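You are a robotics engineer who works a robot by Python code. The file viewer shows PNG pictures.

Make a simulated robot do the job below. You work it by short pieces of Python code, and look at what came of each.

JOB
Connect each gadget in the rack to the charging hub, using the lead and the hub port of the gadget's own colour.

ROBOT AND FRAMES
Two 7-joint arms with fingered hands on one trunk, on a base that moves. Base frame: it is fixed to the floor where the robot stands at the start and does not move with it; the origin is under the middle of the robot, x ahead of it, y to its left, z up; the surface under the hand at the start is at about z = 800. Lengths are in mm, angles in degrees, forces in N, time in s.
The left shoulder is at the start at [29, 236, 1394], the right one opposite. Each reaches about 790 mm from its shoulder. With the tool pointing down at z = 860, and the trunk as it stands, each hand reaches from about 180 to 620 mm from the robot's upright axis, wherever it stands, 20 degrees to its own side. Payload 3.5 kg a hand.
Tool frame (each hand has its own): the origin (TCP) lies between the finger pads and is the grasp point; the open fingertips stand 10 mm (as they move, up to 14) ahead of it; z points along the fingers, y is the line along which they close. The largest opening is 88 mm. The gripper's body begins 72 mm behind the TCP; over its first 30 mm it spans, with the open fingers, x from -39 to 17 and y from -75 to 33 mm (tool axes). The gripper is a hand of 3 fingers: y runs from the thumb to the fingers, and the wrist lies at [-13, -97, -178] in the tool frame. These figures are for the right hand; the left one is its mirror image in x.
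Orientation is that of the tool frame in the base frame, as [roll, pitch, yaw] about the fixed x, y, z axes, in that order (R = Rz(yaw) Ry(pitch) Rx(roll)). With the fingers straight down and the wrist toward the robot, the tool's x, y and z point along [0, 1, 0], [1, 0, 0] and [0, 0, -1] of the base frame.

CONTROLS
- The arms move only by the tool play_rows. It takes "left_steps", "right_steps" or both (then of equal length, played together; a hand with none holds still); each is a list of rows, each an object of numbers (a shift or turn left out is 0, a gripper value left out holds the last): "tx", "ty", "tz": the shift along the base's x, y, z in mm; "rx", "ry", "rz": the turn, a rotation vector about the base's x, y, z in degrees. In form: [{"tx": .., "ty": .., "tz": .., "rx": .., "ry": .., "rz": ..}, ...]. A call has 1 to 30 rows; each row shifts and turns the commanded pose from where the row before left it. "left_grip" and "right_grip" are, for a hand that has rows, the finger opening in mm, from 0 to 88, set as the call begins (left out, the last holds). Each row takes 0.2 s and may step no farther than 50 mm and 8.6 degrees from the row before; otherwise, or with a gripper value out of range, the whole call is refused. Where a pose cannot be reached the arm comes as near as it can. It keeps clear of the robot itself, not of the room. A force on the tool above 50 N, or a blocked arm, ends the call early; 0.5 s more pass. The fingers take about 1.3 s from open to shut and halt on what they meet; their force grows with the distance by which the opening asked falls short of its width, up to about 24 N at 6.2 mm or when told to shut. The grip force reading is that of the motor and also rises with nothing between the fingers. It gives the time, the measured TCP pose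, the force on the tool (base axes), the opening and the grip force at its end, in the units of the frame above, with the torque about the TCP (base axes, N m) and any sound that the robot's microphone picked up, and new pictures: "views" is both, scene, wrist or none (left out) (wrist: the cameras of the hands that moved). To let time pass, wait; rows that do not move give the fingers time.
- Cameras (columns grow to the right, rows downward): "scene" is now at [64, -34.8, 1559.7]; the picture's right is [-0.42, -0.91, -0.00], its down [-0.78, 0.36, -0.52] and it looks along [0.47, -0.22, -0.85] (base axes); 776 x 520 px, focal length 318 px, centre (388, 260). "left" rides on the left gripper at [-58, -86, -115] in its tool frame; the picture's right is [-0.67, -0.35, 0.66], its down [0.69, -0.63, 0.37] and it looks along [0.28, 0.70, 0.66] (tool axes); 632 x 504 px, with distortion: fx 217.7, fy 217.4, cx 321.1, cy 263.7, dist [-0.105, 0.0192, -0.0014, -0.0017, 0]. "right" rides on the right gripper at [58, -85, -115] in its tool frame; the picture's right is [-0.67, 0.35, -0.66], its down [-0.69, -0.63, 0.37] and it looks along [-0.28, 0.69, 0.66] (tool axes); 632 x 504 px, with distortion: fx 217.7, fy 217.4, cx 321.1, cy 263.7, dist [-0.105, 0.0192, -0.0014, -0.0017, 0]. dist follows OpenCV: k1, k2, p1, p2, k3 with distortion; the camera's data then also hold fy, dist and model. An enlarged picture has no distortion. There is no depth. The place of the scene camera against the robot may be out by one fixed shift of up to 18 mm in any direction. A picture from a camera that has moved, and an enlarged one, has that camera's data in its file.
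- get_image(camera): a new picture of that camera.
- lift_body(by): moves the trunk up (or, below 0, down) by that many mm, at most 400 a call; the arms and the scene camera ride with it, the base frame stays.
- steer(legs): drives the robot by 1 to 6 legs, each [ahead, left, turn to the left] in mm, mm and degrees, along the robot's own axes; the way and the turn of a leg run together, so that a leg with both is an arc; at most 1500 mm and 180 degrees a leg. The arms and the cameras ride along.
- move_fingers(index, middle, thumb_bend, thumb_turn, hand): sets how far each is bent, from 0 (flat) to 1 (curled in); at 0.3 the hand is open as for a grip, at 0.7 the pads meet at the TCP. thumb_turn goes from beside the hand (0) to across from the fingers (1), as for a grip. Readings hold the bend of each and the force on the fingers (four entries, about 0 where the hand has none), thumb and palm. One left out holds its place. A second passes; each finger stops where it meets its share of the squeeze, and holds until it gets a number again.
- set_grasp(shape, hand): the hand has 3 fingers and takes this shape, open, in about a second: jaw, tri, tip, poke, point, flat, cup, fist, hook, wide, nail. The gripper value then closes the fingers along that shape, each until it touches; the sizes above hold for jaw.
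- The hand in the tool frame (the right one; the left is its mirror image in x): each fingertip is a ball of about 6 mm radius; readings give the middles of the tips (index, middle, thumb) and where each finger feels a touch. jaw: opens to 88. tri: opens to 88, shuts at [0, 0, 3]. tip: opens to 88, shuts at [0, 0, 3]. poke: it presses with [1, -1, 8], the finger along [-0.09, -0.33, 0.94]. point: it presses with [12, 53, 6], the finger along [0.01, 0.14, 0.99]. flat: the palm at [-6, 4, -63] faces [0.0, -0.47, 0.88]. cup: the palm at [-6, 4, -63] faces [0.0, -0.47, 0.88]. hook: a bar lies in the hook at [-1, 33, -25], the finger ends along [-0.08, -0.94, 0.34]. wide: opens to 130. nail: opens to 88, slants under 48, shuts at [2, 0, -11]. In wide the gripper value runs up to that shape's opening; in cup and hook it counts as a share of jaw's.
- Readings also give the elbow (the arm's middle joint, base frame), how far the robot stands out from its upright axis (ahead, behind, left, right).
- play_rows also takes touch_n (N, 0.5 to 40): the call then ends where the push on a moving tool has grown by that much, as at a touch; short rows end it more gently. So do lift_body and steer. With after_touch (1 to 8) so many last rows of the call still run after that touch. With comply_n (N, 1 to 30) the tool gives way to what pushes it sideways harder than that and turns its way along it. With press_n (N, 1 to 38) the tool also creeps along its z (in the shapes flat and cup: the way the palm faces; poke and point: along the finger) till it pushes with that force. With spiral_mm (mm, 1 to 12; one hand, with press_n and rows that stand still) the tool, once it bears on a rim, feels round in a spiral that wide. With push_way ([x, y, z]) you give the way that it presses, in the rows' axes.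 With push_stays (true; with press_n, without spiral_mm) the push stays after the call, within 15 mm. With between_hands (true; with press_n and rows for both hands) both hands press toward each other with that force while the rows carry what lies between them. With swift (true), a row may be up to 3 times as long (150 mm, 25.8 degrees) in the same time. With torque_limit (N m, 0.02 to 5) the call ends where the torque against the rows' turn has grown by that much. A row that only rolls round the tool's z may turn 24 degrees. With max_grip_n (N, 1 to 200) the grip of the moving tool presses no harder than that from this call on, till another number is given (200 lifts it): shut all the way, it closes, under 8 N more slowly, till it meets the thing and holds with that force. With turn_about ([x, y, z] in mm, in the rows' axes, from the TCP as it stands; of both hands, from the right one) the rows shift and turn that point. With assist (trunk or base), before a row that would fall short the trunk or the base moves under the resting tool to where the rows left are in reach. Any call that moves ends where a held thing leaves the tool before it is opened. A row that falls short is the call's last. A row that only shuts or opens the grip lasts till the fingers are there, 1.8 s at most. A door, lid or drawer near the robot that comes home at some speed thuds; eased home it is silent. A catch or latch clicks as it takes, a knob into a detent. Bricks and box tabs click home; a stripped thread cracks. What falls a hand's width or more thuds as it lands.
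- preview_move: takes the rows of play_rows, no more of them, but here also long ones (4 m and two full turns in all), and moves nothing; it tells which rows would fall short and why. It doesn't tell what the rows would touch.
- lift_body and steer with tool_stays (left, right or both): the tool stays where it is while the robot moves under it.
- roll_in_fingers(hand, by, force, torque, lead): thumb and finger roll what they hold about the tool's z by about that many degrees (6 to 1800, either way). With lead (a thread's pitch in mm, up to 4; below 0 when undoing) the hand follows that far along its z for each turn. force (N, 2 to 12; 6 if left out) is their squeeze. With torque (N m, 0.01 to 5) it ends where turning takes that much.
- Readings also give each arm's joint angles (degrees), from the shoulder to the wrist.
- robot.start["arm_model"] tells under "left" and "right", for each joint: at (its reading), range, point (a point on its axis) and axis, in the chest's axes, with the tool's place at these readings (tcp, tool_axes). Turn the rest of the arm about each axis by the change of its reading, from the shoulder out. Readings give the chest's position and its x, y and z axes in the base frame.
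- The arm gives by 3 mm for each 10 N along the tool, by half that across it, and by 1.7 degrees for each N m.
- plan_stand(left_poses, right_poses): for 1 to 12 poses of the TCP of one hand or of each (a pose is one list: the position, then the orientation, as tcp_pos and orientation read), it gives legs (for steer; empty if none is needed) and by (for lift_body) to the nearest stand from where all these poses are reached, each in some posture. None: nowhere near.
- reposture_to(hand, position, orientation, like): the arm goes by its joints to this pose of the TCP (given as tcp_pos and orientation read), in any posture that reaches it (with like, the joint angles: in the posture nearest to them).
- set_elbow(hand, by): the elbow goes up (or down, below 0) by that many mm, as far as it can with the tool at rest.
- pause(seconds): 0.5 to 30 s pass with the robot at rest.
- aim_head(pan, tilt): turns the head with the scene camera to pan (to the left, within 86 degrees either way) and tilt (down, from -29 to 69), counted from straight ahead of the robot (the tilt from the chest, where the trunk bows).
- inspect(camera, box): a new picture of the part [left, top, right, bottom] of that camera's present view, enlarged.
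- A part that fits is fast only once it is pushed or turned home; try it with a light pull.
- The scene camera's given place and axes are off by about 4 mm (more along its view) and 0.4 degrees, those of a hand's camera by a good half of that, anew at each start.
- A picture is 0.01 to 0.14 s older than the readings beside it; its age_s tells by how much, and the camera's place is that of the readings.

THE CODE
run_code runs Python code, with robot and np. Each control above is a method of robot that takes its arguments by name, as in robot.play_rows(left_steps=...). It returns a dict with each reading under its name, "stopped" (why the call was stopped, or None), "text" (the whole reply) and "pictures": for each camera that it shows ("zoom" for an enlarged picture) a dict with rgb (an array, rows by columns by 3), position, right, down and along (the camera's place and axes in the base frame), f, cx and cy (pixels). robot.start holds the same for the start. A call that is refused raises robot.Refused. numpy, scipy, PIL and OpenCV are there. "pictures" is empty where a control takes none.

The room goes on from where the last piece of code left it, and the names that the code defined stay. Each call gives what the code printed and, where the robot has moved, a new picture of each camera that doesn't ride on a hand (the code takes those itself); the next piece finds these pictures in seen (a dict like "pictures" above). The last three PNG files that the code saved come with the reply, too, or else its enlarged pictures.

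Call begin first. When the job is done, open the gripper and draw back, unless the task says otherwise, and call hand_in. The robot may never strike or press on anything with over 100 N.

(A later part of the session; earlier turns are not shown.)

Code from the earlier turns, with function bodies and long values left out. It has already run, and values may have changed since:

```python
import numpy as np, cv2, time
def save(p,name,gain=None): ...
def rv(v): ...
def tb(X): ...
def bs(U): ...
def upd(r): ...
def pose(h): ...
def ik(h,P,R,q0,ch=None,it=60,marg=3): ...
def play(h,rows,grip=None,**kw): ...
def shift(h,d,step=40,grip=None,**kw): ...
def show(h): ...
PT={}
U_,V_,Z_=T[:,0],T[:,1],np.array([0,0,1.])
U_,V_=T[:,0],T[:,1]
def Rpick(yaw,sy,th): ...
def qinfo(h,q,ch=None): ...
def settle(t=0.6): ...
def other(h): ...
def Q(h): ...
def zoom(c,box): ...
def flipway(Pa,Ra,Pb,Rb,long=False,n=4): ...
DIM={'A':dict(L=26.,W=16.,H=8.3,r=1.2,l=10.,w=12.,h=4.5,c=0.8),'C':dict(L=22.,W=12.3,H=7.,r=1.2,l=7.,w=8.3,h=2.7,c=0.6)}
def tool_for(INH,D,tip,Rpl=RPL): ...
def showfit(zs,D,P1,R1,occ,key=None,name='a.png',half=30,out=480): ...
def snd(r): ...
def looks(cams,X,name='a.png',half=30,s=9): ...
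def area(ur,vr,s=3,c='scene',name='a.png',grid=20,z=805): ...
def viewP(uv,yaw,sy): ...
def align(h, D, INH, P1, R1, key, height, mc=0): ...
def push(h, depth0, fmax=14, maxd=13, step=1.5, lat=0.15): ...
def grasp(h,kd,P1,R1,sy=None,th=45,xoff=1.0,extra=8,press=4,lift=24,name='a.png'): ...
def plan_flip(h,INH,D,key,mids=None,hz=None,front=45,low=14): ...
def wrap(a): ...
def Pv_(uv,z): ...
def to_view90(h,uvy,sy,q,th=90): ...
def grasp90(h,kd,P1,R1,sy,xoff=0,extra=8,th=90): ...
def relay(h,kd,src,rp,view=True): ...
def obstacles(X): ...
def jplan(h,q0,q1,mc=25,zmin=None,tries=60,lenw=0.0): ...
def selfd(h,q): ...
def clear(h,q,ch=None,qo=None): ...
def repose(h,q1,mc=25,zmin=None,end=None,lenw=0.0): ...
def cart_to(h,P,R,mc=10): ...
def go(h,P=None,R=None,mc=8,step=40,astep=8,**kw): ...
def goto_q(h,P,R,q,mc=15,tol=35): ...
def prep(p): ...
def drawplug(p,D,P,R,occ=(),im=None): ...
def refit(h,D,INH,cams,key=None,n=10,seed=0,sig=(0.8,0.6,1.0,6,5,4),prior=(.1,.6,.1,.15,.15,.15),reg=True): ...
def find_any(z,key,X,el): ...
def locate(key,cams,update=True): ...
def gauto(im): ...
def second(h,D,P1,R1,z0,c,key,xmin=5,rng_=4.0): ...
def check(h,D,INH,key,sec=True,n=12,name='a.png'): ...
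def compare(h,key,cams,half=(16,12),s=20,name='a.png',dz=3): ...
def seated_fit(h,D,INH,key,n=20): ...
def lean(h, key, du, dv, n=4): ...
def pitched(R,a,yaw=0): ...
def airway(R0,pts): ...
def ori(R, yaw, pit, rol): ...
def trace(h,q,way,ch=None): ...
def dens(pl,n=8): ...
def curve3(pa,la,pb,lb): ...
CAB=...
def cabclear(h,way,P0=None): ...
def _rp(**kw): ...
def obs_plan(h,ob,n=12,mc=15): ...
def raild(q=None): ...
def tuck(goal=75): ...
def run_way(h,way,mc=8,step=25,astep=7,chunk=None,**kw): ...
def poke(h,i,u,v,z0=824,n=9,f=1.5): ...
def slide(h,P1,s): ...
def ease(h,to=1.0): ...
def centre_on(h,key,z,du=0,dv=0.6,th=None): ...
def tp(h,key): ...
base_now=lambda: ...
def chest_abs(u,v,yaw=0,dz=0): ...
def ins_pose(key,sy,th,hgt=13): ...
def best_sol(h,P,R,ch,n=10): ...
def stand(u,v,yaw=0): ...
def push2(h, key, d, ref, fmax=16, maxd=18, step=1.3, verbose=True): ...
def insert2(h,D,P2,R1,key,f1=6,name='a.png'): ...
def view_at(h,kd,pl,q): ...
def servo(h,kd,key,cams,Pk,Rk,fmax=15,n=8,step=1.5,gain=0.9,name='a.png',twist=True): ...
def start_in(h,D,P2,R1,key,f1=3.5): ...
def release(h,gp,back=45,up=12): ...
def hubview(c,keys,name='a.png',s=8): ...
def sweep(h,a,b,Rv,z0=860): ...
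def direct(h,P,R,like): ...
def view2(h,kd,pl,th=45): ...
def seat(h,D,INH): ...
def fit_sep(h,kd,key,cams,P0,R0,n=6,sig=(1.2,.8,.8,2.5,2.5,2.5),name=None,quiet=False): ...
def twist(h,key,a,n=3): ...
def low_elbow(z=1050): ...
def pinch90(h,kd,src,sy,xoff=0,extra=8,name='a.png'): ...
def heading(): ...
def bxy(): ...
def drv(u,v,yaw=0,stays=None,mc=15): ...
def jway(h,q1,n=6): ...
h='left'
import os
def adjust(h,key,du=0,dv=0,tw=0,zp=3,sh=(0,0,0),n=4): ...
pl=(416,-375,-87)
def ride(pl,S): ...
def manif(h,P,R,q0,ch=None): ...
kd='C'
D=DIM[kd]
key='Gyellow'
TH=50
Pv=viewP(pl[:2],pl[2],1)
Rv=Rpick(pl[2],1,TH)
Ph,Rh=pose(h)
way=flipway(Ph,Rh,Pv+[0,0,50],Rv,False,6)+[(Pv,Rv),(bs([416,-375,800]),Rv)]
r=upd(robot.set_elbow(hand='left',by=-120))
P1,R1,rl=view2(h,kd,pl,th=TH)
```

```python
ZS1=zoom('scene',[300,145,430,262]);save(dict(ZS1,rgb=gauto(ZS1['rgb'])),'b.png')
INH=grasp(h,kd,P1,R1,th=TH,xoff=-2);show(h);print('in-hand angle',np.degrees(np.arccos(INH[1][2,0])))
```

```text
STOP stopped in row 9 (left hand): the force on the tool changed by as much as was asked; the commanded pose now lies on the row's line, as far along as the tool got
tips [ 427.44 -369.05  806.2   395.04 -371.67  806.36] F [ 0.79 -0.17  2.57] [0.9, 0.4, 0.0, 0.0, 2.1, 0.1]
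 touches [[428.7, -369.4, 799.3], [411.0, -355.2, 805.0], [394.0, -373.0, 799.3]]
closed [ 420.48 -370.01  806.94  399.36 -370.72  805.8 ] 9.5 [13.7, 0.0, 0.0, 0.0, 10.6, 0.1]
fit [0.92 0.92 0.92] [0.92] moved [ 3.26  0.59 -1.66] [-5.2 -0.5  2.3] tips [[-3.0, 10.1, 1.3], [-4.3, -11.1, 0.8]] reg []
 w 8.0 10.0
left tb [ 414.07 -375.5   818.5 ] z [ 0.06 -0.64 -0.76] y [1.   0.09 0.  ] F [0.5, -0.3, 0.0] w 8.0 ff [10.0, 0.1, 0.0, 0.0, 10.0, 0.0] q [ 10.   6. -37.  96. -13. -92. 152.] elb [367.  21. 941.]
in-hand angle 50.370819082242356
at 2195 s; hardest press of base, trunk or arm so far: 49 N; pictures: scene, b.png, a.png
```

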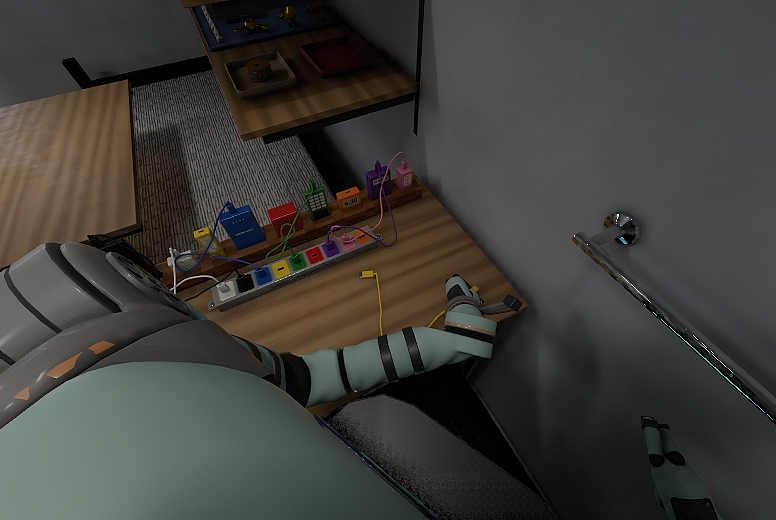

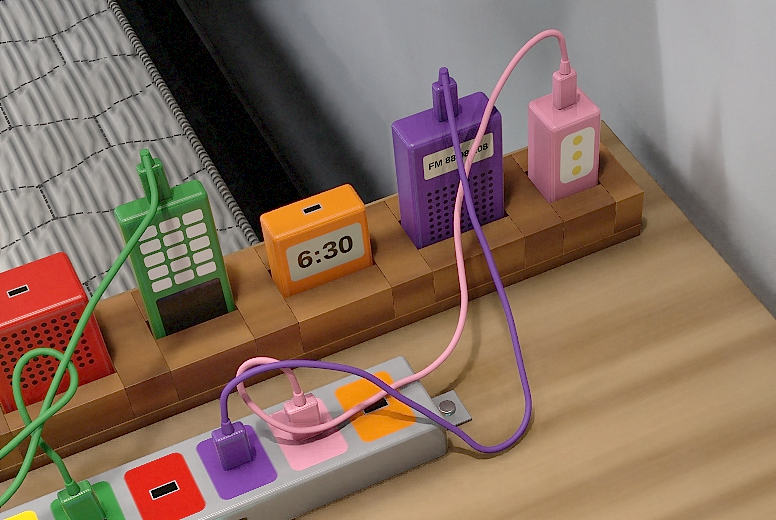

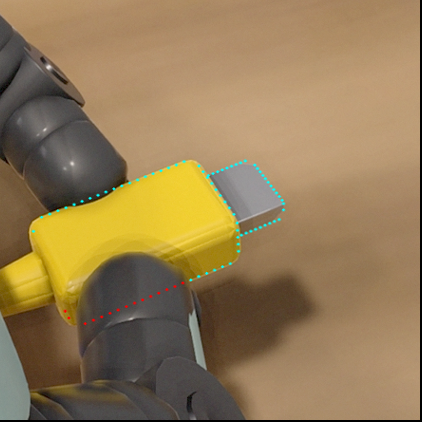

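```python
go(h,bs([450,-335,885]),pose(h)[1],step=15);show(h)
drv(85,0,-62);drv(85,0,-38);show(h)
upd(robot.aim_head(pan=10,tilt=55))
drv(85,10,-14);show(h);print(raild())
```

```text
left tb [ 449.47 -336.24  886.1 ] z [ 0.06 -0.63 -0.77] y [1.   0.09 0.  ] F [0.7, 0.4, -0.6] w 8.0 ff [9.9, 0.0, 0.0, 0.0, 10.0, 0.1] q [   5.   10.  -31.  115.   -4. -101.  143.] elb [380.  51. 940.]
steer [-27.  -5.   0.] None now [88. -1.] -61.8
steer [-3. -2. 24.] None now [85.  2.] -38.2
left tb [ 525.79 -145.91  885.  ] z [ 0.32 -0.56 -0.77] y [0.87 0.49 0.  ] F [0.6, -1.5, 0.6] w 8.0 ff [9.6, 0.1, 0.1, 0.0, 9.6, 0.0] q [   5.   10.  -31.  115.   -4. -101.  143.] elb [300. 181. 940.]
steer [-4.  7. 24.] None now [83.  7.] -13.4
left tb [546.3   59.95 886.  ] z [ 0.52 -0.37 -0.77] y [0.59 0.81 0.  ] F [-0.3, 0.4, -0.3] w 7.3 ff [9.0, 0.1, 0.0, 0.1, 9.0, 0.1] q [   5.   10.  -31.  115.   -4. -101.  143.] elb [208. 265. 943.]
93.5326170351342
at 2202 s; hardest press of base, trunk or arm so far: 49 N; pictures: scene
```

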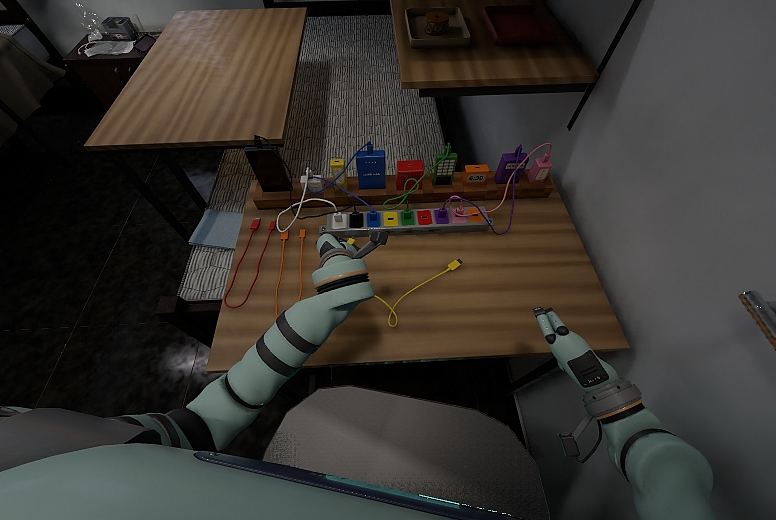

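```python
ZS2=zoom('scene',[255,125,445,250]);save(dict(ZS2,rgb=gauto(ZS2['rgb'])),'b.png')
area((360,620),(-260,80),2.8,'scene','a.png')
print({k:np.round(v).tolist() for k,v in CAB.items() if k in('white','black')})
```

```text
{'black': [[656.0, 52.0, 863.0], [655.0, 52.0, 885.0], [632.0, 67.0, 900.0], [624.0, 92.0, 899.0], [620.0, 117.0, 898.0], [624.0, 149.0, 888.0], [632.0, 181.0, 874.0], [657.0, 202.0, 863.0], [678.0, 207.0, 871.0], [700.0, 205.0, 900.0], [740.0, 215.0, 950.0], [765.0, 235.0, 975.0], [762.0, 247.0, 992.0]], 'white': [[656.0, 93.0, 865.0], [657.0, 97.0, 895.0], [660.0, 125.0, 912.0], [665.0, 170.0, 905.0], [665.0, 220.0, 870.0], [655.0, 265.0, 825.0]]}
at 2202 s; hardest press of base, trunk or arm so far: 49 N; pictures: b.png, a.png
```

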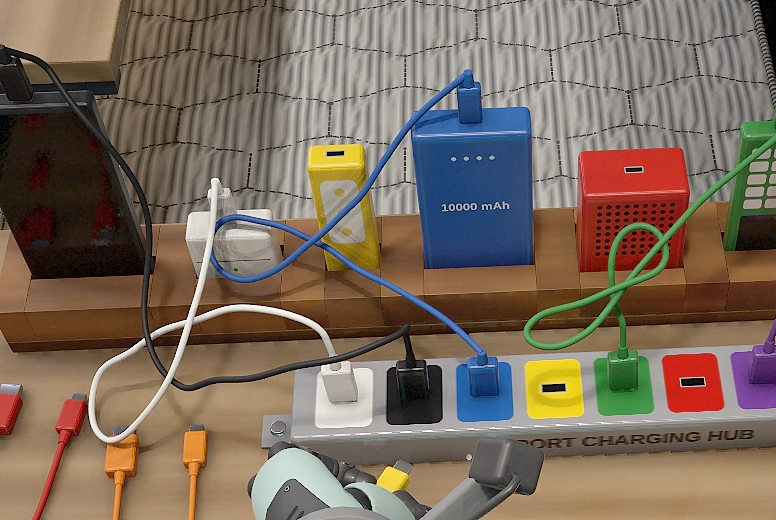

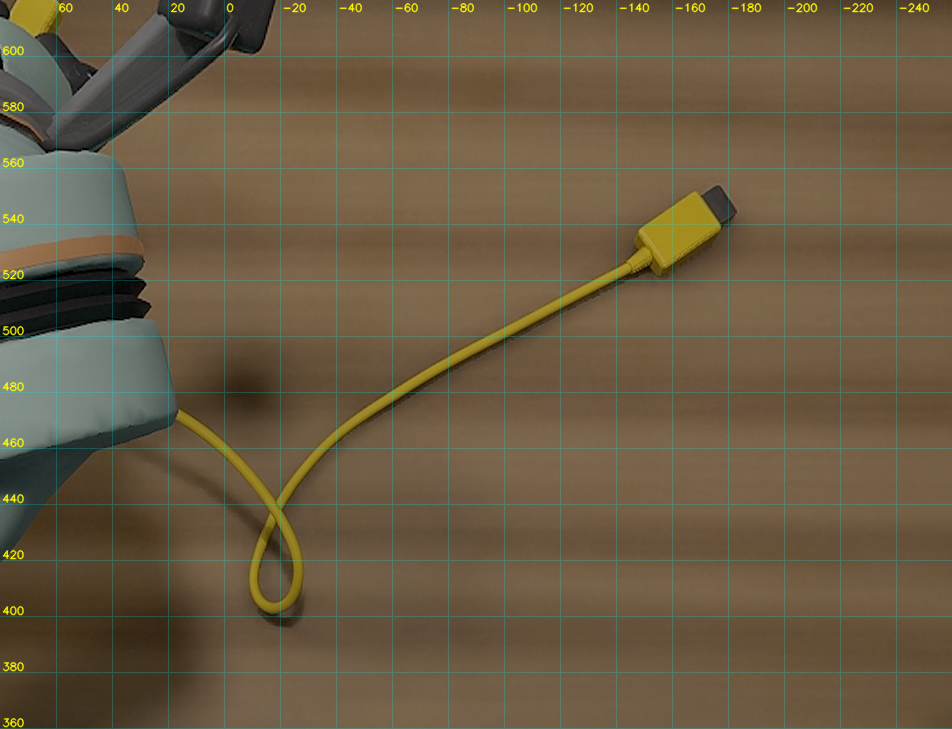

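```python
CAB['blue']=np.array([[762,12,970],[750,30,965],[735,60,935],[715,100,900],[695,150,875],[700,170,890],[705,140,905],[690,90,895],[665,35,885],[656,12,865.]])
CAB['purple']=np.array([[762,-327,945],[735,-325,900],[690,-320,840],[630,-300,805],[615,-265,815],[630,-220,870],[645,-180,895],[654,-152,885],[656,-148,865.]])
drv(100,75,-13,stays='left');show(h)
INH,P1,R1,zs,occ=refit(h,D,INH,[h],n=10)
fp=plan_flip(h,INH,D,key,mids=[[570,70,965],[560,100,965],[590,50,970]],hz=930,front=60,low=22)
if fp: trace(h,Q(h),fp[0][2]);print(cabclear(h,fp[0][2]))
```

```text
steer [ 1. 70.  0.] None now [102.  81.] -13.3
left tb [548.42  60.56 886.  ] z [ 0.52 -0.37 -0.77] y [0.59 0.81 0.01] F [-0.4, -0.1, 0.1] w 7.3 ff [9.7, 0.1, 0.1, 0.1, 9.7, 0.0] q [   8.    1.  -37.  108.  -11. -104.  147.] elb [225. 280. 940.]
fit [0.86 0.86 0.86] [0.86] moved [ 0.84 -0.13  0.24] [ 3.6 -2.4  2. ] tips [[-1.3, 9.4, 2.1], [-3.8, -10.8, 2.5]] reg []
-17.852512637071527 False (array([ 73.,  46., -95.,  76.,  13., -15.,  23.]), (-17.852512637071527, 'fore-trunk'), 18)
-18.852512637071527 False (array([ 73.,  46., -95.,  76.,  13., -15.,  23.]), (-17.852512637071527, 'fore-trunk'), 14)
-19.852512637071527 False (array([ 73.,  46., -95.,  76.,  14., -15.,  22.]), (-17.852512637071527, 'fore-trunk'), 20)
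[548.  61. 930.] True (-18, 'fore-trunk') 20 [   9.   -3.  -35.  113.   -9. -111.  142.]
[554.  63. 939.] True (0, 'fore-trunk') 25 [  18.   16.  -47.  117.   -4. -107.  120.]
[559.  65. 948.] True (56, 'fore-trunk') 23 [ 30.  34. -60. 121.   2. -97.  98.]
[565.  68. 956.] True (63, 'cam-forearm') 19 [ 48.  48. -75. 125.   9. -81.  71.]
[570.  70. 965.] True (54, 'cam-forearm') 18 [ 68.  56. -91. 125.  19. -63.  39.]
[710.  88. 955.] True (81, 'knuckle-Gblue') 25 [ 75.  54. -94.  97.  16. -30.  28.]
[770.  88. 955.] True (36, 'knuckle-plugGblue') 48 [ 79.  49. -99.  80.  18. -17.  23.]
[(77, 'black', 'knuckle'), (96, 'black', 'knuckle'), (107, 'black', 'knuckle'), (119, 'black', 'knuckle'), (119, 'black', 'thumb'), (60, 'white', 'thumb'), (25, 'blue', 'knuckle')]
at 2205 s; hardest press of base, trunk or arm so far: 49 N; pictures: scene, 3550_zoom.png
```

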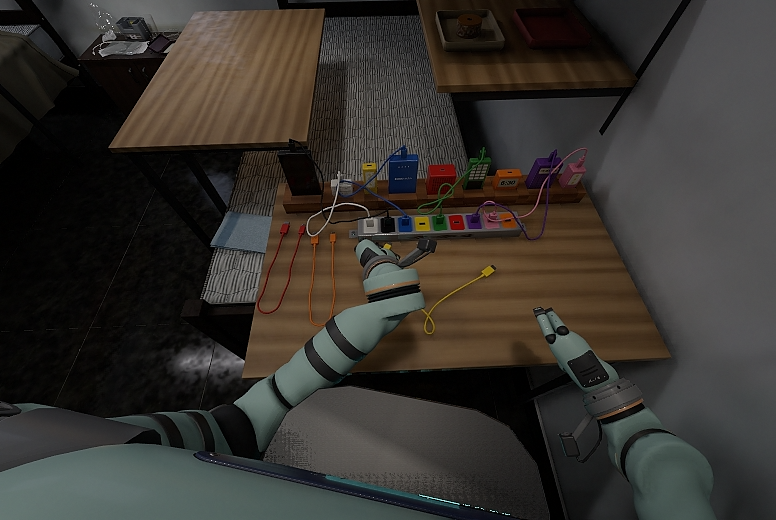

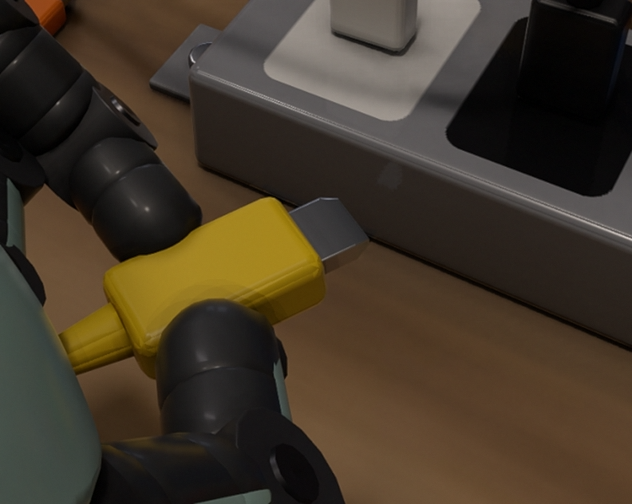

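```python
Ph,Rh=pose(h);Pt,Rt=tool_for(INH,D,PT[key]+[0,0,24])
way=flipway(Ph,Rh,bs([570,110,965]),Rt,False,5)+[(Pt-U_*60,Rt)]
trace(h,Q(h),way);print(cabclear(h,way))
run_way(h,way,step=18,astep=6,chunk=4,mc=0);play(h,[{}]*2,max_grip_n=14);settle(.6);show(h)
INH,P1,R1,zs,occ=refit(h,D,INH,[h],key,n=16);showfit(zs,D,P1,R1,occ,key,name='a.png',half=35)
save(zoom(h,[200,130,560,470]),'b.png')
```

```text
[553.  70. 902.] True (5, 'fore-trunk') 27 [  14.   15.  -47.  112.   -8. -102.  129.]
[557.  80. 918.] True (47, 'fore-trunk') 26 [ 23.  30. -57. 118.  -4. -97. 110.]
[561.  90. 933.] True (69, 'cam-forearm') 21 [ 35.  45. -68. 123.   1. -87.  90.]
[566. 100. 949.] True (64, 'cam-forearm') 17 [ 50.  56. -80. 127.   5. -73.  67.]
[570. 110. 965.] True (55, 'cam-forearm') 15 [ 67.  63. -93. 129.  13. -58.  39.]
[710.  88. 957.] True (82, 'knuckle-Gblue') 22 [ 76.  54. -96.  97.  15. -30.  30.]
[(73, 'black', 'knuckle'), (79, 'black', 'knuckle'), (93, 'black', 'knuckle'), (106, 'black', 'knuckle'), (113, 'black', 'thumb'), (62, 'white', 'thumb')]
left tb [708.26  90.56 956.5 ] z [ 0.8   0.03 -0.6 ] y [-0.02 -1.   -0.08] F [-0.5, 0.1, -0.1] w 7.9 ff [5.8, 0.0, 0.0, 0.0, 5.8, 0.1] q [ 76.  55. -95.  98.  15. -31.  29.] elb [ 482.  410. 1227.]
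fit [1.   0.99 0.99] [1.0] moved [0.5  0.16 0.78] [-2.5 -7.8 -1.5] tips [[-2.6, 10.2, 1.4], [-4.6, -11.1, 1.8]] reg [array([0.39, 0.6 , 0.27])]
  tip-port [-64.88   2.8   22.16] ang [-2.5 -7.7 -1.6]
at 2219 s; hardest press of base, trunk or arm so far: 49 N; pictures: scene, a.png, b.png
```

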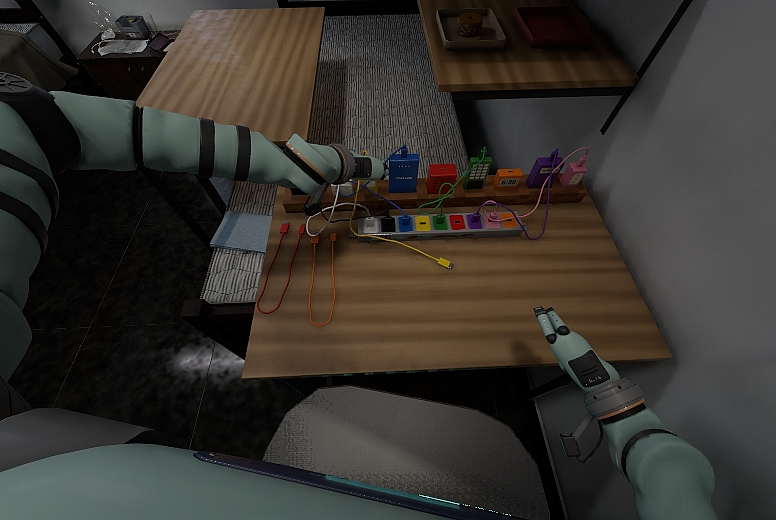

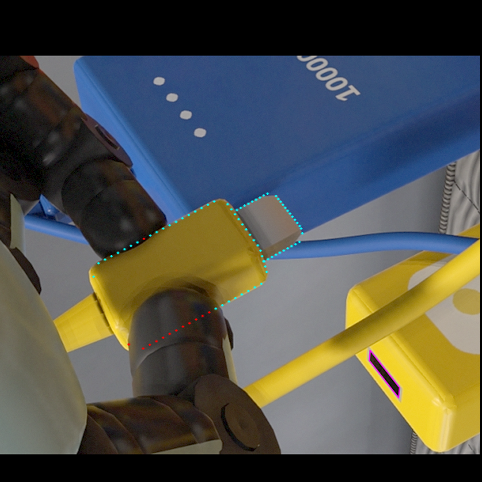

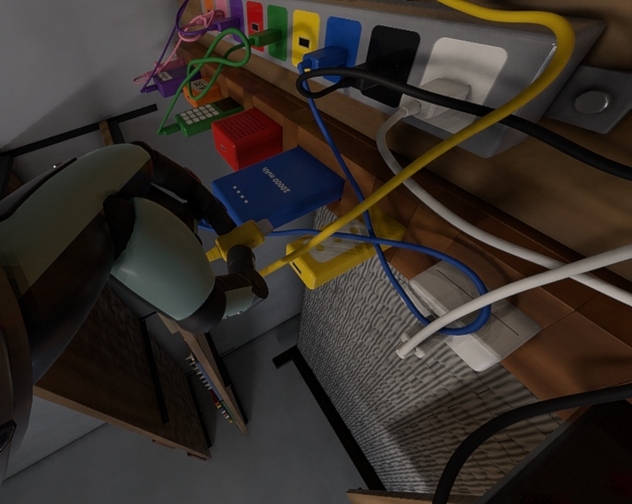

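```python
align(h,D,INH,P1,R1,key,20)
INH,P1,R1,zs,occ=refit(h,D,INH,[h],key,n=16)
align(h,D,INH,P1,R1,key,10)
INH,P1,R1,P2=check(h,D,INH,key,sec=False,n=16,name='b.png');looks([h,'scene'],PT[key]+[0,0,15],'a.png',half=45,s=6);show(h)
```

```text
fit [0.86 0.86 0.86] [0.86] moved [ 0.1  -0.06  0.23] [-0.6 -1.7  0. ] tips [[-2.6, 10.3, 1.4], [-4.7, -11.0, 1.6]] reg [array([0.73, 0.37, 1.03])]
  tip-port [-1.72  0.18 19.57] ang [-0.7 -2.   0.1]
fit [0.86 0.86 0.85] [0.83] moved [ 0.11  0.4  -0.48] [2.5 0.4 0.2] tips [[-2.7, 9.9, 1.4], [-4.9, -11.3, 2.6]] reg [array([0.66, 0.37, 1.13])]
  tip-port [ 0.78 -0.12 10.25] ang [2.3 0.7 0.1]
left tb [770.8   86.65 944.9 ] z [ 0.89 -0.03 -0.46] y [-0.07 -1.   -0.06] F [-0.6, 0.5, -0.1] w 7.9 ff [5.7, 0.1, 0.0, 0.0, 5.7, 0.0] q [ 66.  49. -84.  81.  -4. -18.  25.] elb [ 472.  398. 1169.]
at 2224 s; hardest press of base, trunk or arm so far: 49 N; pictures: scene, b.png, a.png
```

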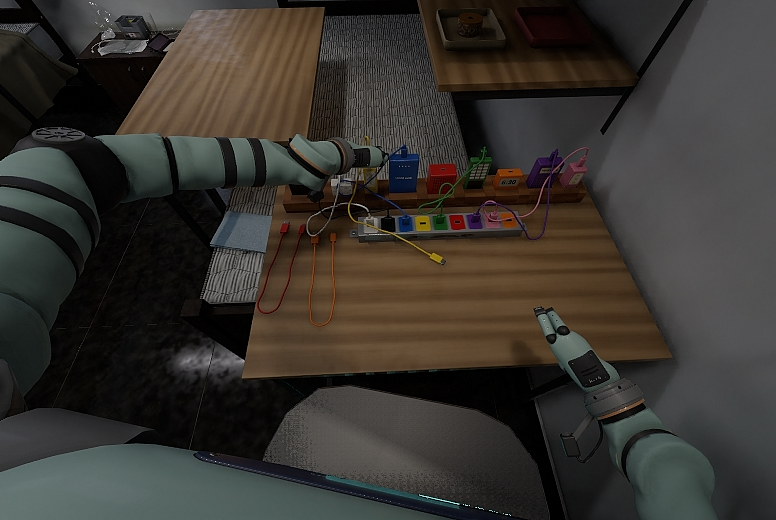

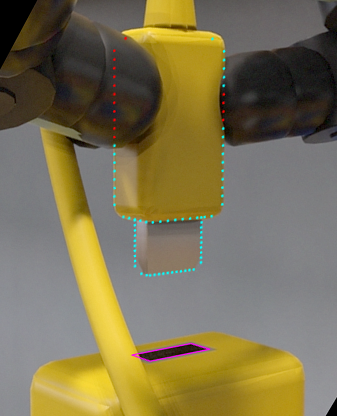

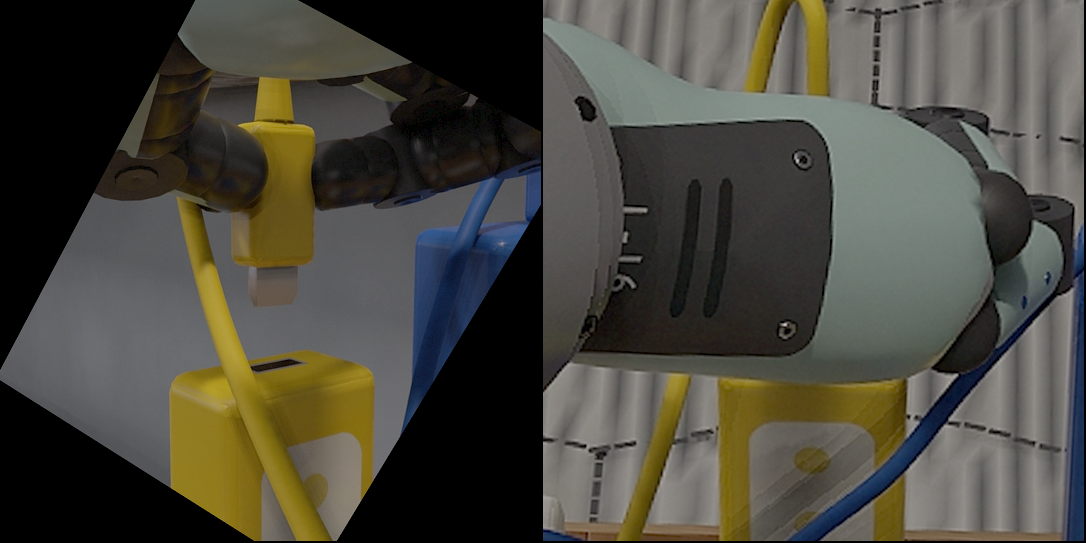

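```python
shift(h,bs([-0.5,0,-7]),step=2);play(h,[{}]*3);settle(.5)
INH,P1,R1,P2=check(h,D,INH,key,sec=False,n=16,name='b.png');print(tp(h,key),clear(h,Q(h)))
compare(h,key,[h],half=(14,18),s=22,dz=9)
```

```text
fit [0.89 0.89 0.88] [0.87] moved [ 0.06  0.15 -0.23] [ 1.1 -0.2 -0.1] tips [[-2.8, 9.8, 1.5], [-4.9, -11.4, 3.0]] reg [array([-0.15,  0.03, -0.68])]
  tip-port [ 0.17 -0.98  2.56] ang [3.3 0.6 0.2]
[[-2.1, -12.3, 22.6], [-2.4, 8.9, 24.6]] (28.83140059054908, 'knuckle-Gblue')
left right is [-0.61 -0.79  0.  ] view [ 0.78 -0.6  -0.14]
at 2226 s; hardest press of base, trunk or arm so far: 49 N; pictures: scene, b.png, a.png
```

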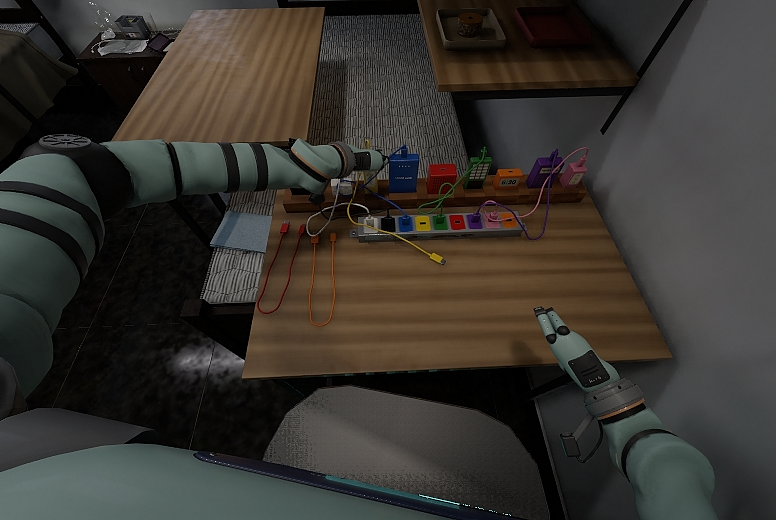

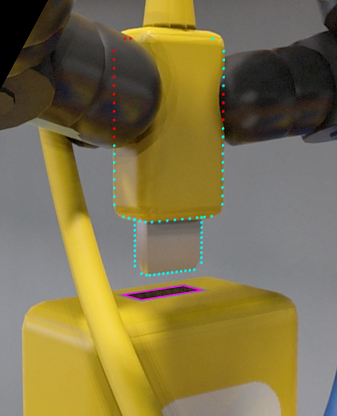

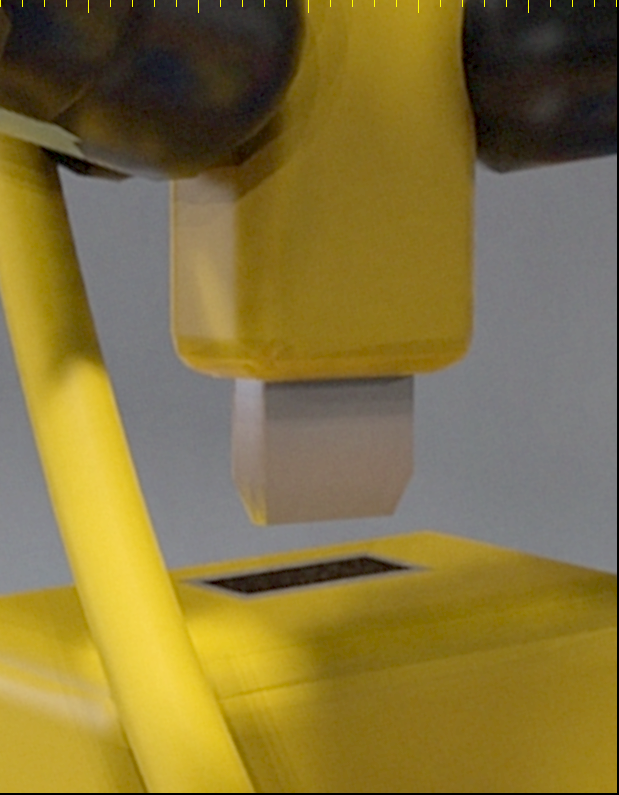

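```python
adjust(h,key,-2.2,1.5,3,zp=21,sh=(0,1.5,0));settle(.5)
compare(h,key,[h],half=(11,14),s=22,dz=7,name='b.png')
d,sn=push(h,3,fmax=2.0,step=1.0,maxd=4,lat=0.15)
compare(h,key,[h],half=(11,14),s=22,dz=7);print(tp(h,key))
cv2.imwrite('a.png',np.hstack([cv2.imread('b.png'),cv2.imread('a.png')]));os.remove('b.png')
```

```text
F [ 0.   -0.11 -0.36] [] [[-1.6, -9.4, 23.7], [-3.1, 11.9, 25.2]]
left right is [-0.58 -0.81  0.  ] view [ 0.81 -0.58 -0.11]
2.0:[0.1, -0.4, -0.4] 1.0:[-0.2, 0.3, 0.3] 0.0:[0.0, -0.0, -0.2] -1.0:[-0.1, 0.1, 0.3] -2.0:[-0.3, -0.4, 2.4] [] w 7.1 11.3
left right is [-0.58 -0.81  0.  ] view [ 0.81 -0.58 -0.07]
[[-1.7, -9.3, 17.5], [-2.9, 11.9, 20.9]]
at 2233 s; hardest press of base, trunk or arm so far: 49 N; pictures: scene, a.png
```

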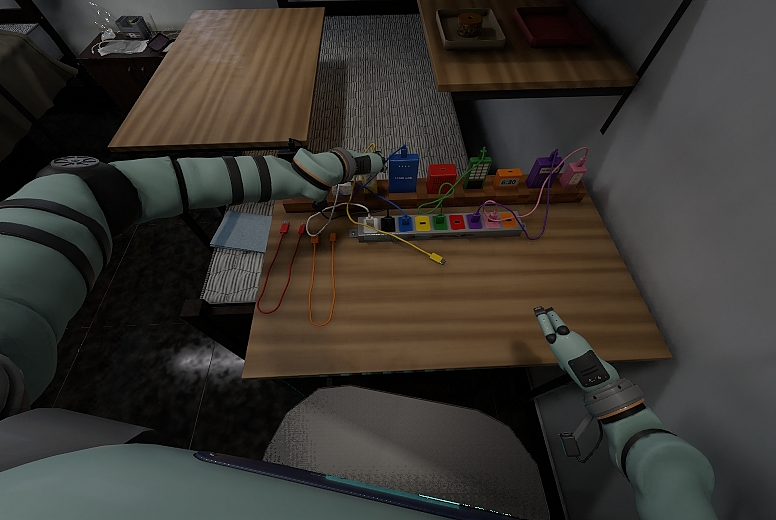

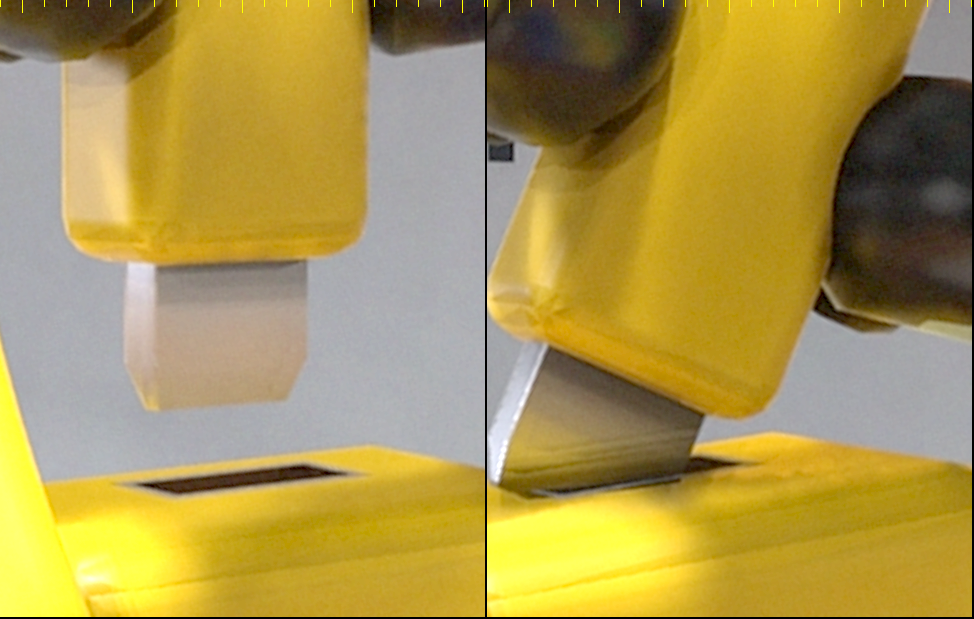

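```python
r=play(h,[dict(tz=0.8)]*4+[{}]*2);print(tb(r[h+'_mean force']));looks([h],PT[key]+[0,0,5],'b.png',half=35,s=9)
r=play(h,[dict(tz=1.0)]*6+[{}]*2);print(tb(r[h+'_mean force']),snd(r));settle(.5);looks([h],PT[key]+[0,0,5],'a.png',half=35,s=9)
cv2.imwrite('a.png',np.hstack([gauto(cv2.imread('b.png')),gauto(cv2.imread('a.png'))]));os.remove('b.png');show(h)
```

```text
[-0.21  0.07 -0.03]
[-0.6   0.01 -0.4 ] []
left tb [771.03  89.84 943.3 ] z [ 0.9   0.   -0.43] y [-0.02 -1.   -0.04] F [-0.8, 0.3, -0.8] w 5.7 ff [7.8, 0.0, 0.0, 0.0, 8.1, 0.0] q [ 61.  48. -78.  82.  -7. -23.  26.] elb [ 468.  403. 1151.]
at 2237 s; hardest press of base, trunk or arm so far: 49 N; pictures: scene, a.png
```

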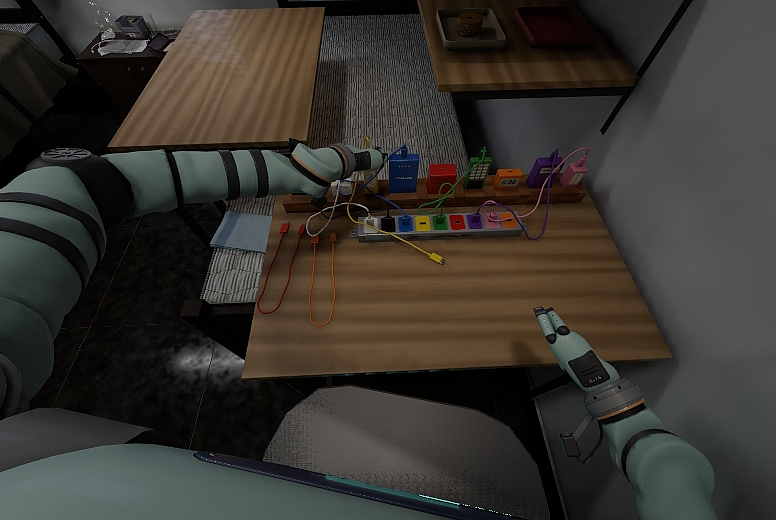

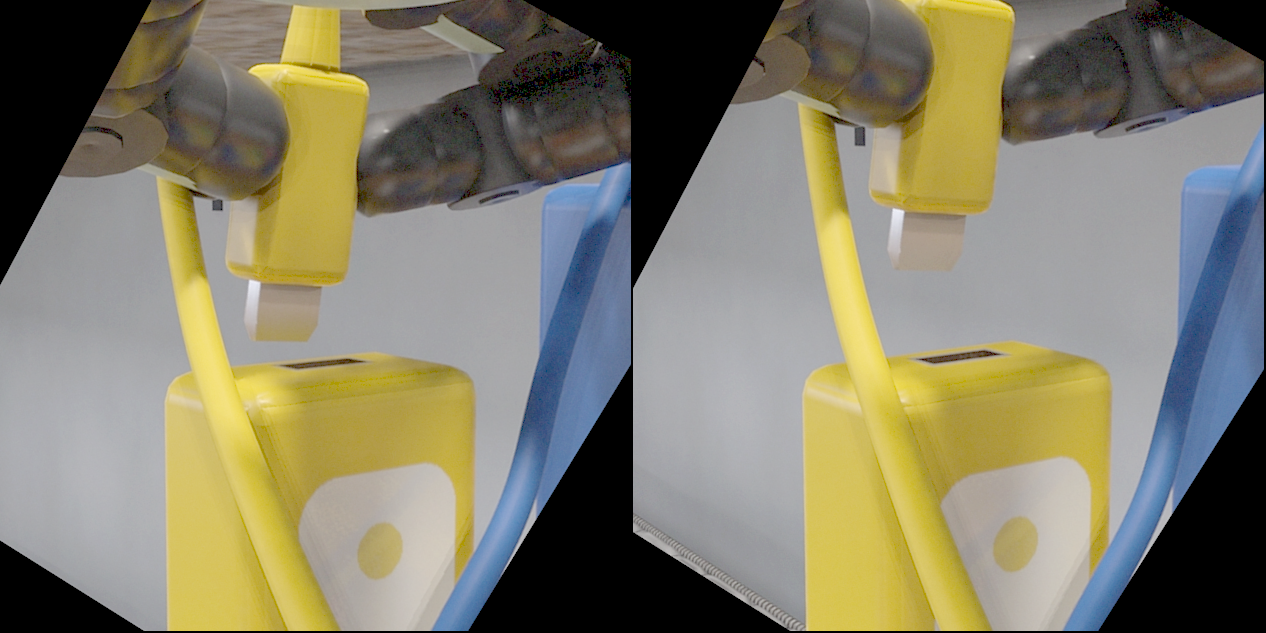

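```python
play(h,[{}]*2,max_grip_n=20);settle(.5)
Ph,Rh=pose(h);INH=(INH[0],INH[1]@rv([0,0,-5]))
INH,P1,R1,zs,occ=refit(h,D,INH,[h],key,n=24,sig=(1,0.8,1,4,5,6))
align(h,D,INH,P1,R1,key,5);play(h,[{}]*3);settle(.5)
INH,P1,R1,P2=check(h,D,INH,key,sec=False,n=16,name='b.png');print(tp(h,key));show(h)
compare(h,key,[h],half=(14,18),s=22,dz=9)
```

```text
fit [0.91 0.89 0.88] [0.92] moved [-1.4  -1.28  0.68] [-4.7  3.3 -0.4] tips [[-1.7, 9.3, 0.8], [-3.3, -10.9, 1.8]] reg [array([ 0.71,  1.06, -0.21])]
  tip-port [1.96 3.79 9.23] ang [-4.5  6.  -4.1]
fit [0.85 0.85 0.85] [0.85] moved [-0.12 -0.33  0.48] [-2.5 -0.2 -0.2] tips [[-1.6, 9.6, 0.7], [-3.1, -10.7, 0.8]] reg [array([0.64, 0.62, 0.42])]
  tip-port [-0.4   0.78  5.22] ang [-2.2 -0.4 -0.2]
[[-0.9, -10.8, 25.5], [-1.9, 9.5, 27.0]]
left tb [770.47  85.62 939.3 ] z [ 0.85 -0.1  -0.52] y [-0.09 -1.    0.04] F [0.2, 0.5, 0.2] w 6.1 ff [9.4, 0.0, 0.0, 0.0, 9.4, 0.1] q [ 63.  49. -80.  78.  -7. -10.  26.] elb [ 466.  405. 1160.]
left right is [-0.63 -0.77  0.  ] view [ 0.76 -0.63 -0.15]
at 2241 s; hardest press of base, trunk or arm so far: 49 N; pictures: scene, b.png, a.png
```

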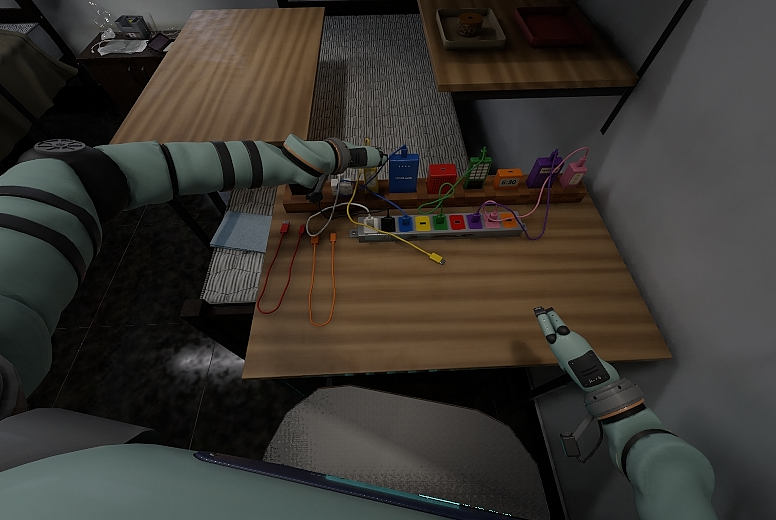

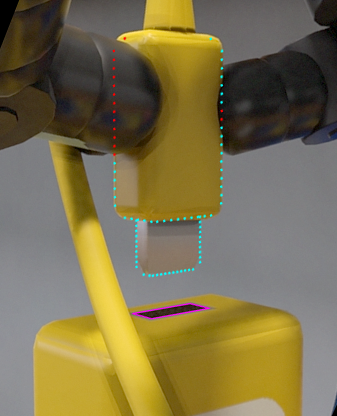

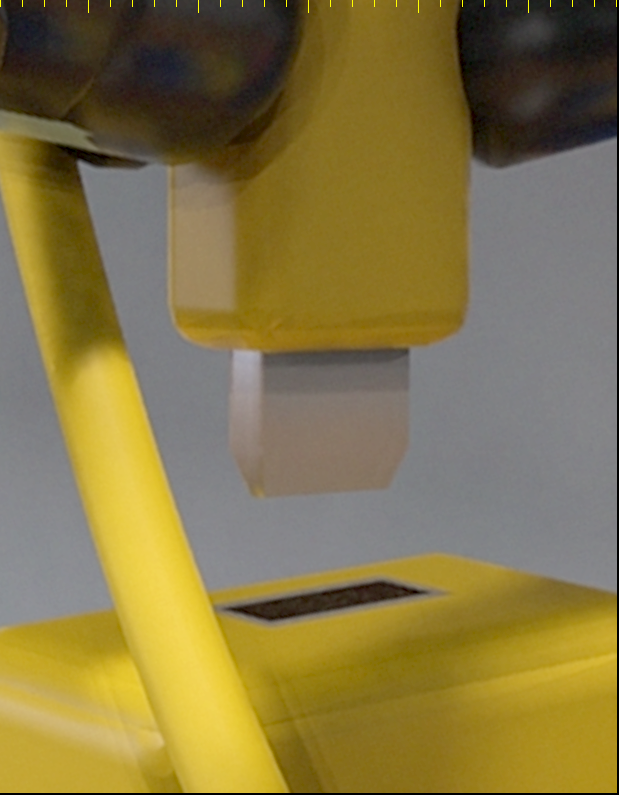

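```python
def latcentre(h,key,INH,hgt=2.2,bias=0.0,n=5,tol=0.3):
    D=DIM[kd]
    for i in range(n):
        INH,P1,R1,zs,occ=refit(h,D,INH,[h],key,n=4,sig=(.3,.3,.3,1,1,1))
        e=P1+R1[:,0]*(D['L']/2+D['l'])-PT[key];v=PT[key]-zs[0]['position'];ex=np.cross(v,Z_);ex/=np.linalg.norm(ex);lat=e@ex-bias
        print('   lat %.2f height %.2f'%(lat+bias,e[2]))
        if abs(lat)<tol and e[2]<hgt+0.9: break
        d=-ex*lat*0.8+Z_*min(0,hgt-e[2]);play(h,[dict(tx=d[0]/3,ty=d[1]/3,tz=d[2]/3)]*3+[{}]*3);settle(.5)
    return INH,e[2]
adjust(h,key,-2.4,1.9,4,zp=23);settle(.5)
INH,hg=latcentre(h,key,INH);compare(h,key,[h],half=(14,18),s=22,dz=9);print(tp(h,key))
```

```text
F [ 0.16  0.32 -0.13] [] [[-0.5, -9.2, 25.5], [-2.9, 11.0, 26.4]]
fit [0.89 0.89 0.89] [0.89] moved [ 0.04  0.12 -0.19] [ 2.   0.1 -0.1] tips [[-1.7, 9.5, 0.6], [-3.2, -10.8, 1.4]] reg [array([ 0.6 ,  1.16, -1.17])]
  tip-port [0.43 0.76 4.81] ang [-4.3  2.1  1.5]
   lat -0.87 height 4.81
fit [0.91 0.91 0.87] [0.91] moved [-0.01  0.05 -0.03] [ 0.1 -0.1 -0.1] tips [[-1.7, 9.4, 0.6], [-3.1, -10.8, 1.4]] reg [array([0.54, 0.44, 1.29])]
  tip-port [-0.27 -0.37  1.99] ang [-4.3  2.   1.4]
   lat 0.45 height 1.99
fit [0.91 0.91 0.87] [0.91] moved [ 0.    0.01 -0.  ] [ 0.1  0.  -0.1] tips [[-1.7, 9.4, 0.6], [-3.1, -10.8, 1.5]] reg [array([0.55, 0.46, 1.3 ])]
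  tip-port [-0.24 -0.34  2.  ] ang [-4.2  2.   1.3]
   lat 0.41 height 2.00
fit [0.91 0.91 0.8 ] [0.91] moved [-0.04  0.02 -0.08] [0.8 0.2 0.2] tips [[-1.6, 9.4, 0.5], [-3.1, -10.8, 1.7]] reg [array([ 0.37,  0.53, -0.08])]
  tip-port [-0.04  0.8   1.68] ang [-3.3  2.3  1.6]
   lat -0.63 height 1.68
fit [0.91 0.91 0.88] [0.91] moved [0.05 0.   0.02] [-0.2 -0.  -0.1] tips [[-1.7, 9.4, 0.5], [-3.1, -10.8, 1.6]] reg [array([0.35, 0.45, 0.14])]
  tip-port [ 1.83 -1.56  1.62] ang [-3.6  2.1  1.5]
   lat 0.22 height 1.62
left right is [-0.57 -0.82  0.  ] view [ 0.82 -0.57 -0.08]
[[-0.2, -10.6, 20.6], [-2.6, 9.5, 21.5]]
at 2250 s; hardest press of base, trunk or arm so far: 49 N; pictures: scene, a.png
```

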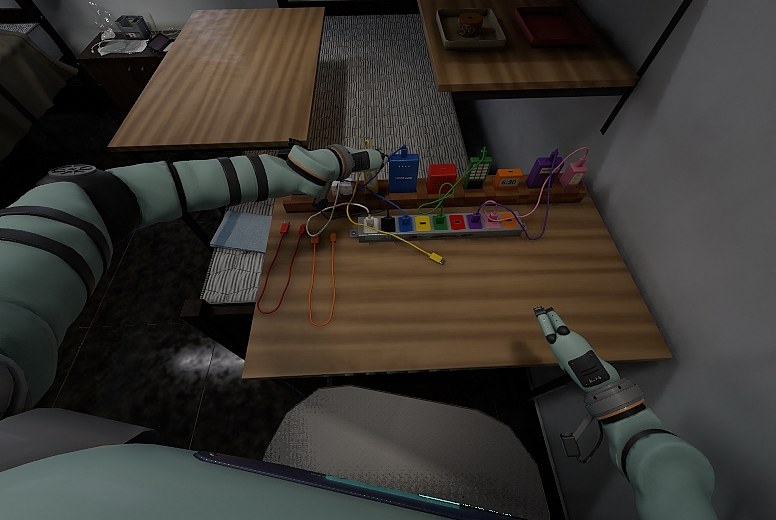

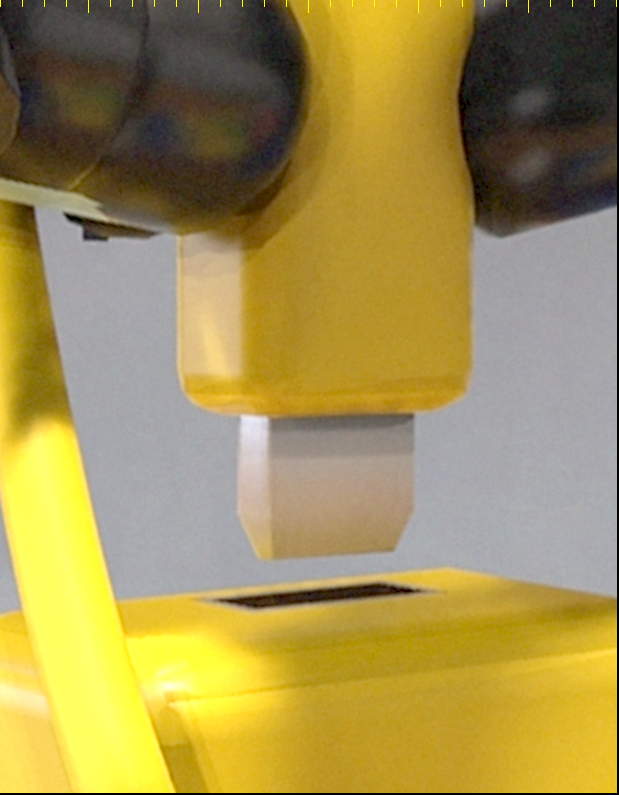

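```python
d,sn=push(h,1.7,fmax=1.0,step=0.7,maxd=2.5,lat=0.0)
compare(h,key,[h],half=(14,18),s=22,dz=9);print(tp(h,key))
```

```text
1.0:[0.2, -0.1, -0.2] 0.3:[0.1, -0.0, 0.3] -0.4:[0.1, -0.0, 0.5] -1.1:[0.1, -0.2, 1.0] -1.8:[0.3, -0.2, 1.8] [] w 6.1 9.8
left right is [-0.57 -0.82  0.  ] view [ 0.82 -0.57 -0.06]
[[-0.6, -10.4, 19.9], [-3.0, 9.8, 20.8]]
at 2254 s; hardest press of base, trunk or arm so far: 49 N; pictures: scene, a.png
```

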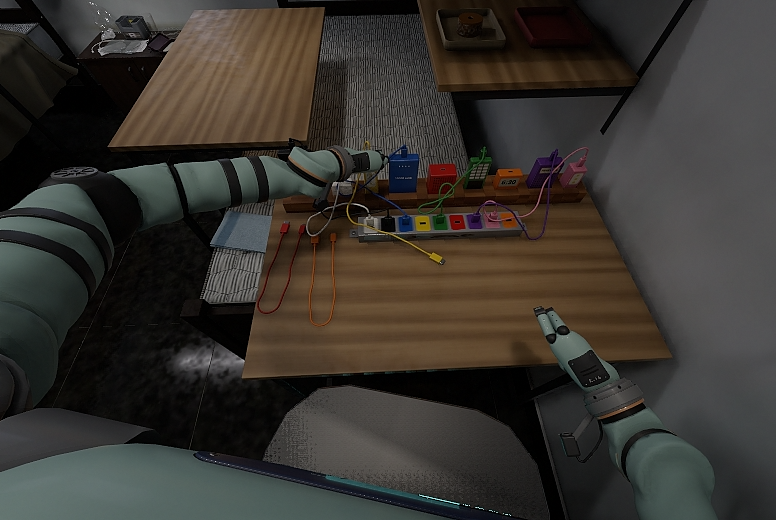

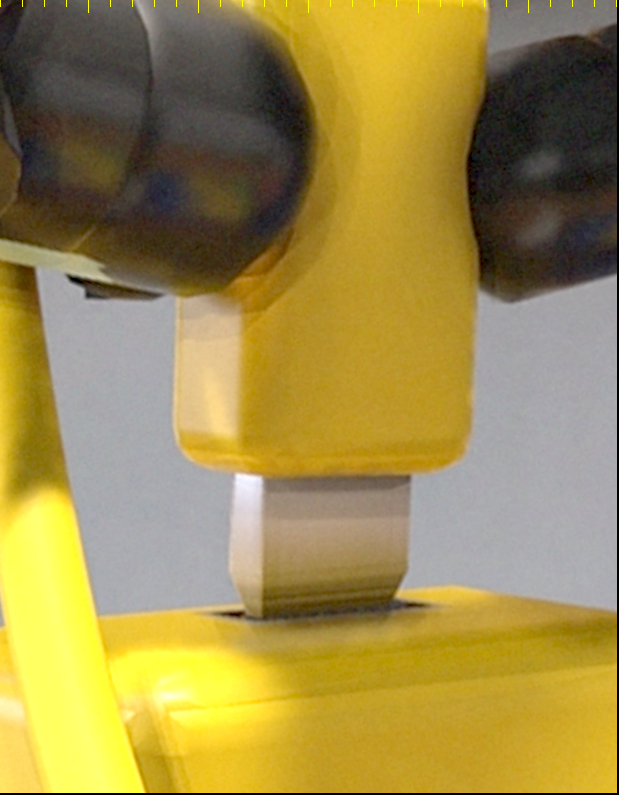

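```python
play(h,[dict(tz=1.0)]*3+[{}]);shift(h,bs([1.0,-1.0,0]),step=0.7);play(h,[{}]*3);settle(.5)
compare(h,key,[h],half=(11,12),s=22,dz=6,name='b.png');print(tp(h,key))
d,sn=push(h,1.2,fmax=1.3,step=0.7,maxd=2.5,lat=0.0)
compare(h,key,[h],half=(11,12),s=22,dz=6);print(tp(h,key))
def both(): cv2.imwrite('a.png',np.hstack([cv2.imread('b.png'),cv2.imread('a.png')]));os.remove('b.png')
both()
```

```text
left right is [-0.57 -0.82  0.  ] view [ 0.81 -0.57 -0.1 ]
[[1.2, -11.4, 21.7], [-1.2, 8.8, 22.6]]
0.5:[-0.6, -0.2, 0.4] -0.2:[0.3, -0.0, -0.2] -0.9:[0.0, 0.1, 0.3] -1.6:[-0.3, -0.2, 1.3] -2.3:[0.1, 0.1, 1.7] [] w 6.1 9.7
left right is [-0.57 -0.82  0.  ] view [ 0.82 -0.57 -0.09]
[[1.1, -12.3, 17.9], [0.2, 7.5, 19.6]]
at 2262 s; hardest press of base, trunk or arm so far: 49 N; pictures: scene, a.png
```

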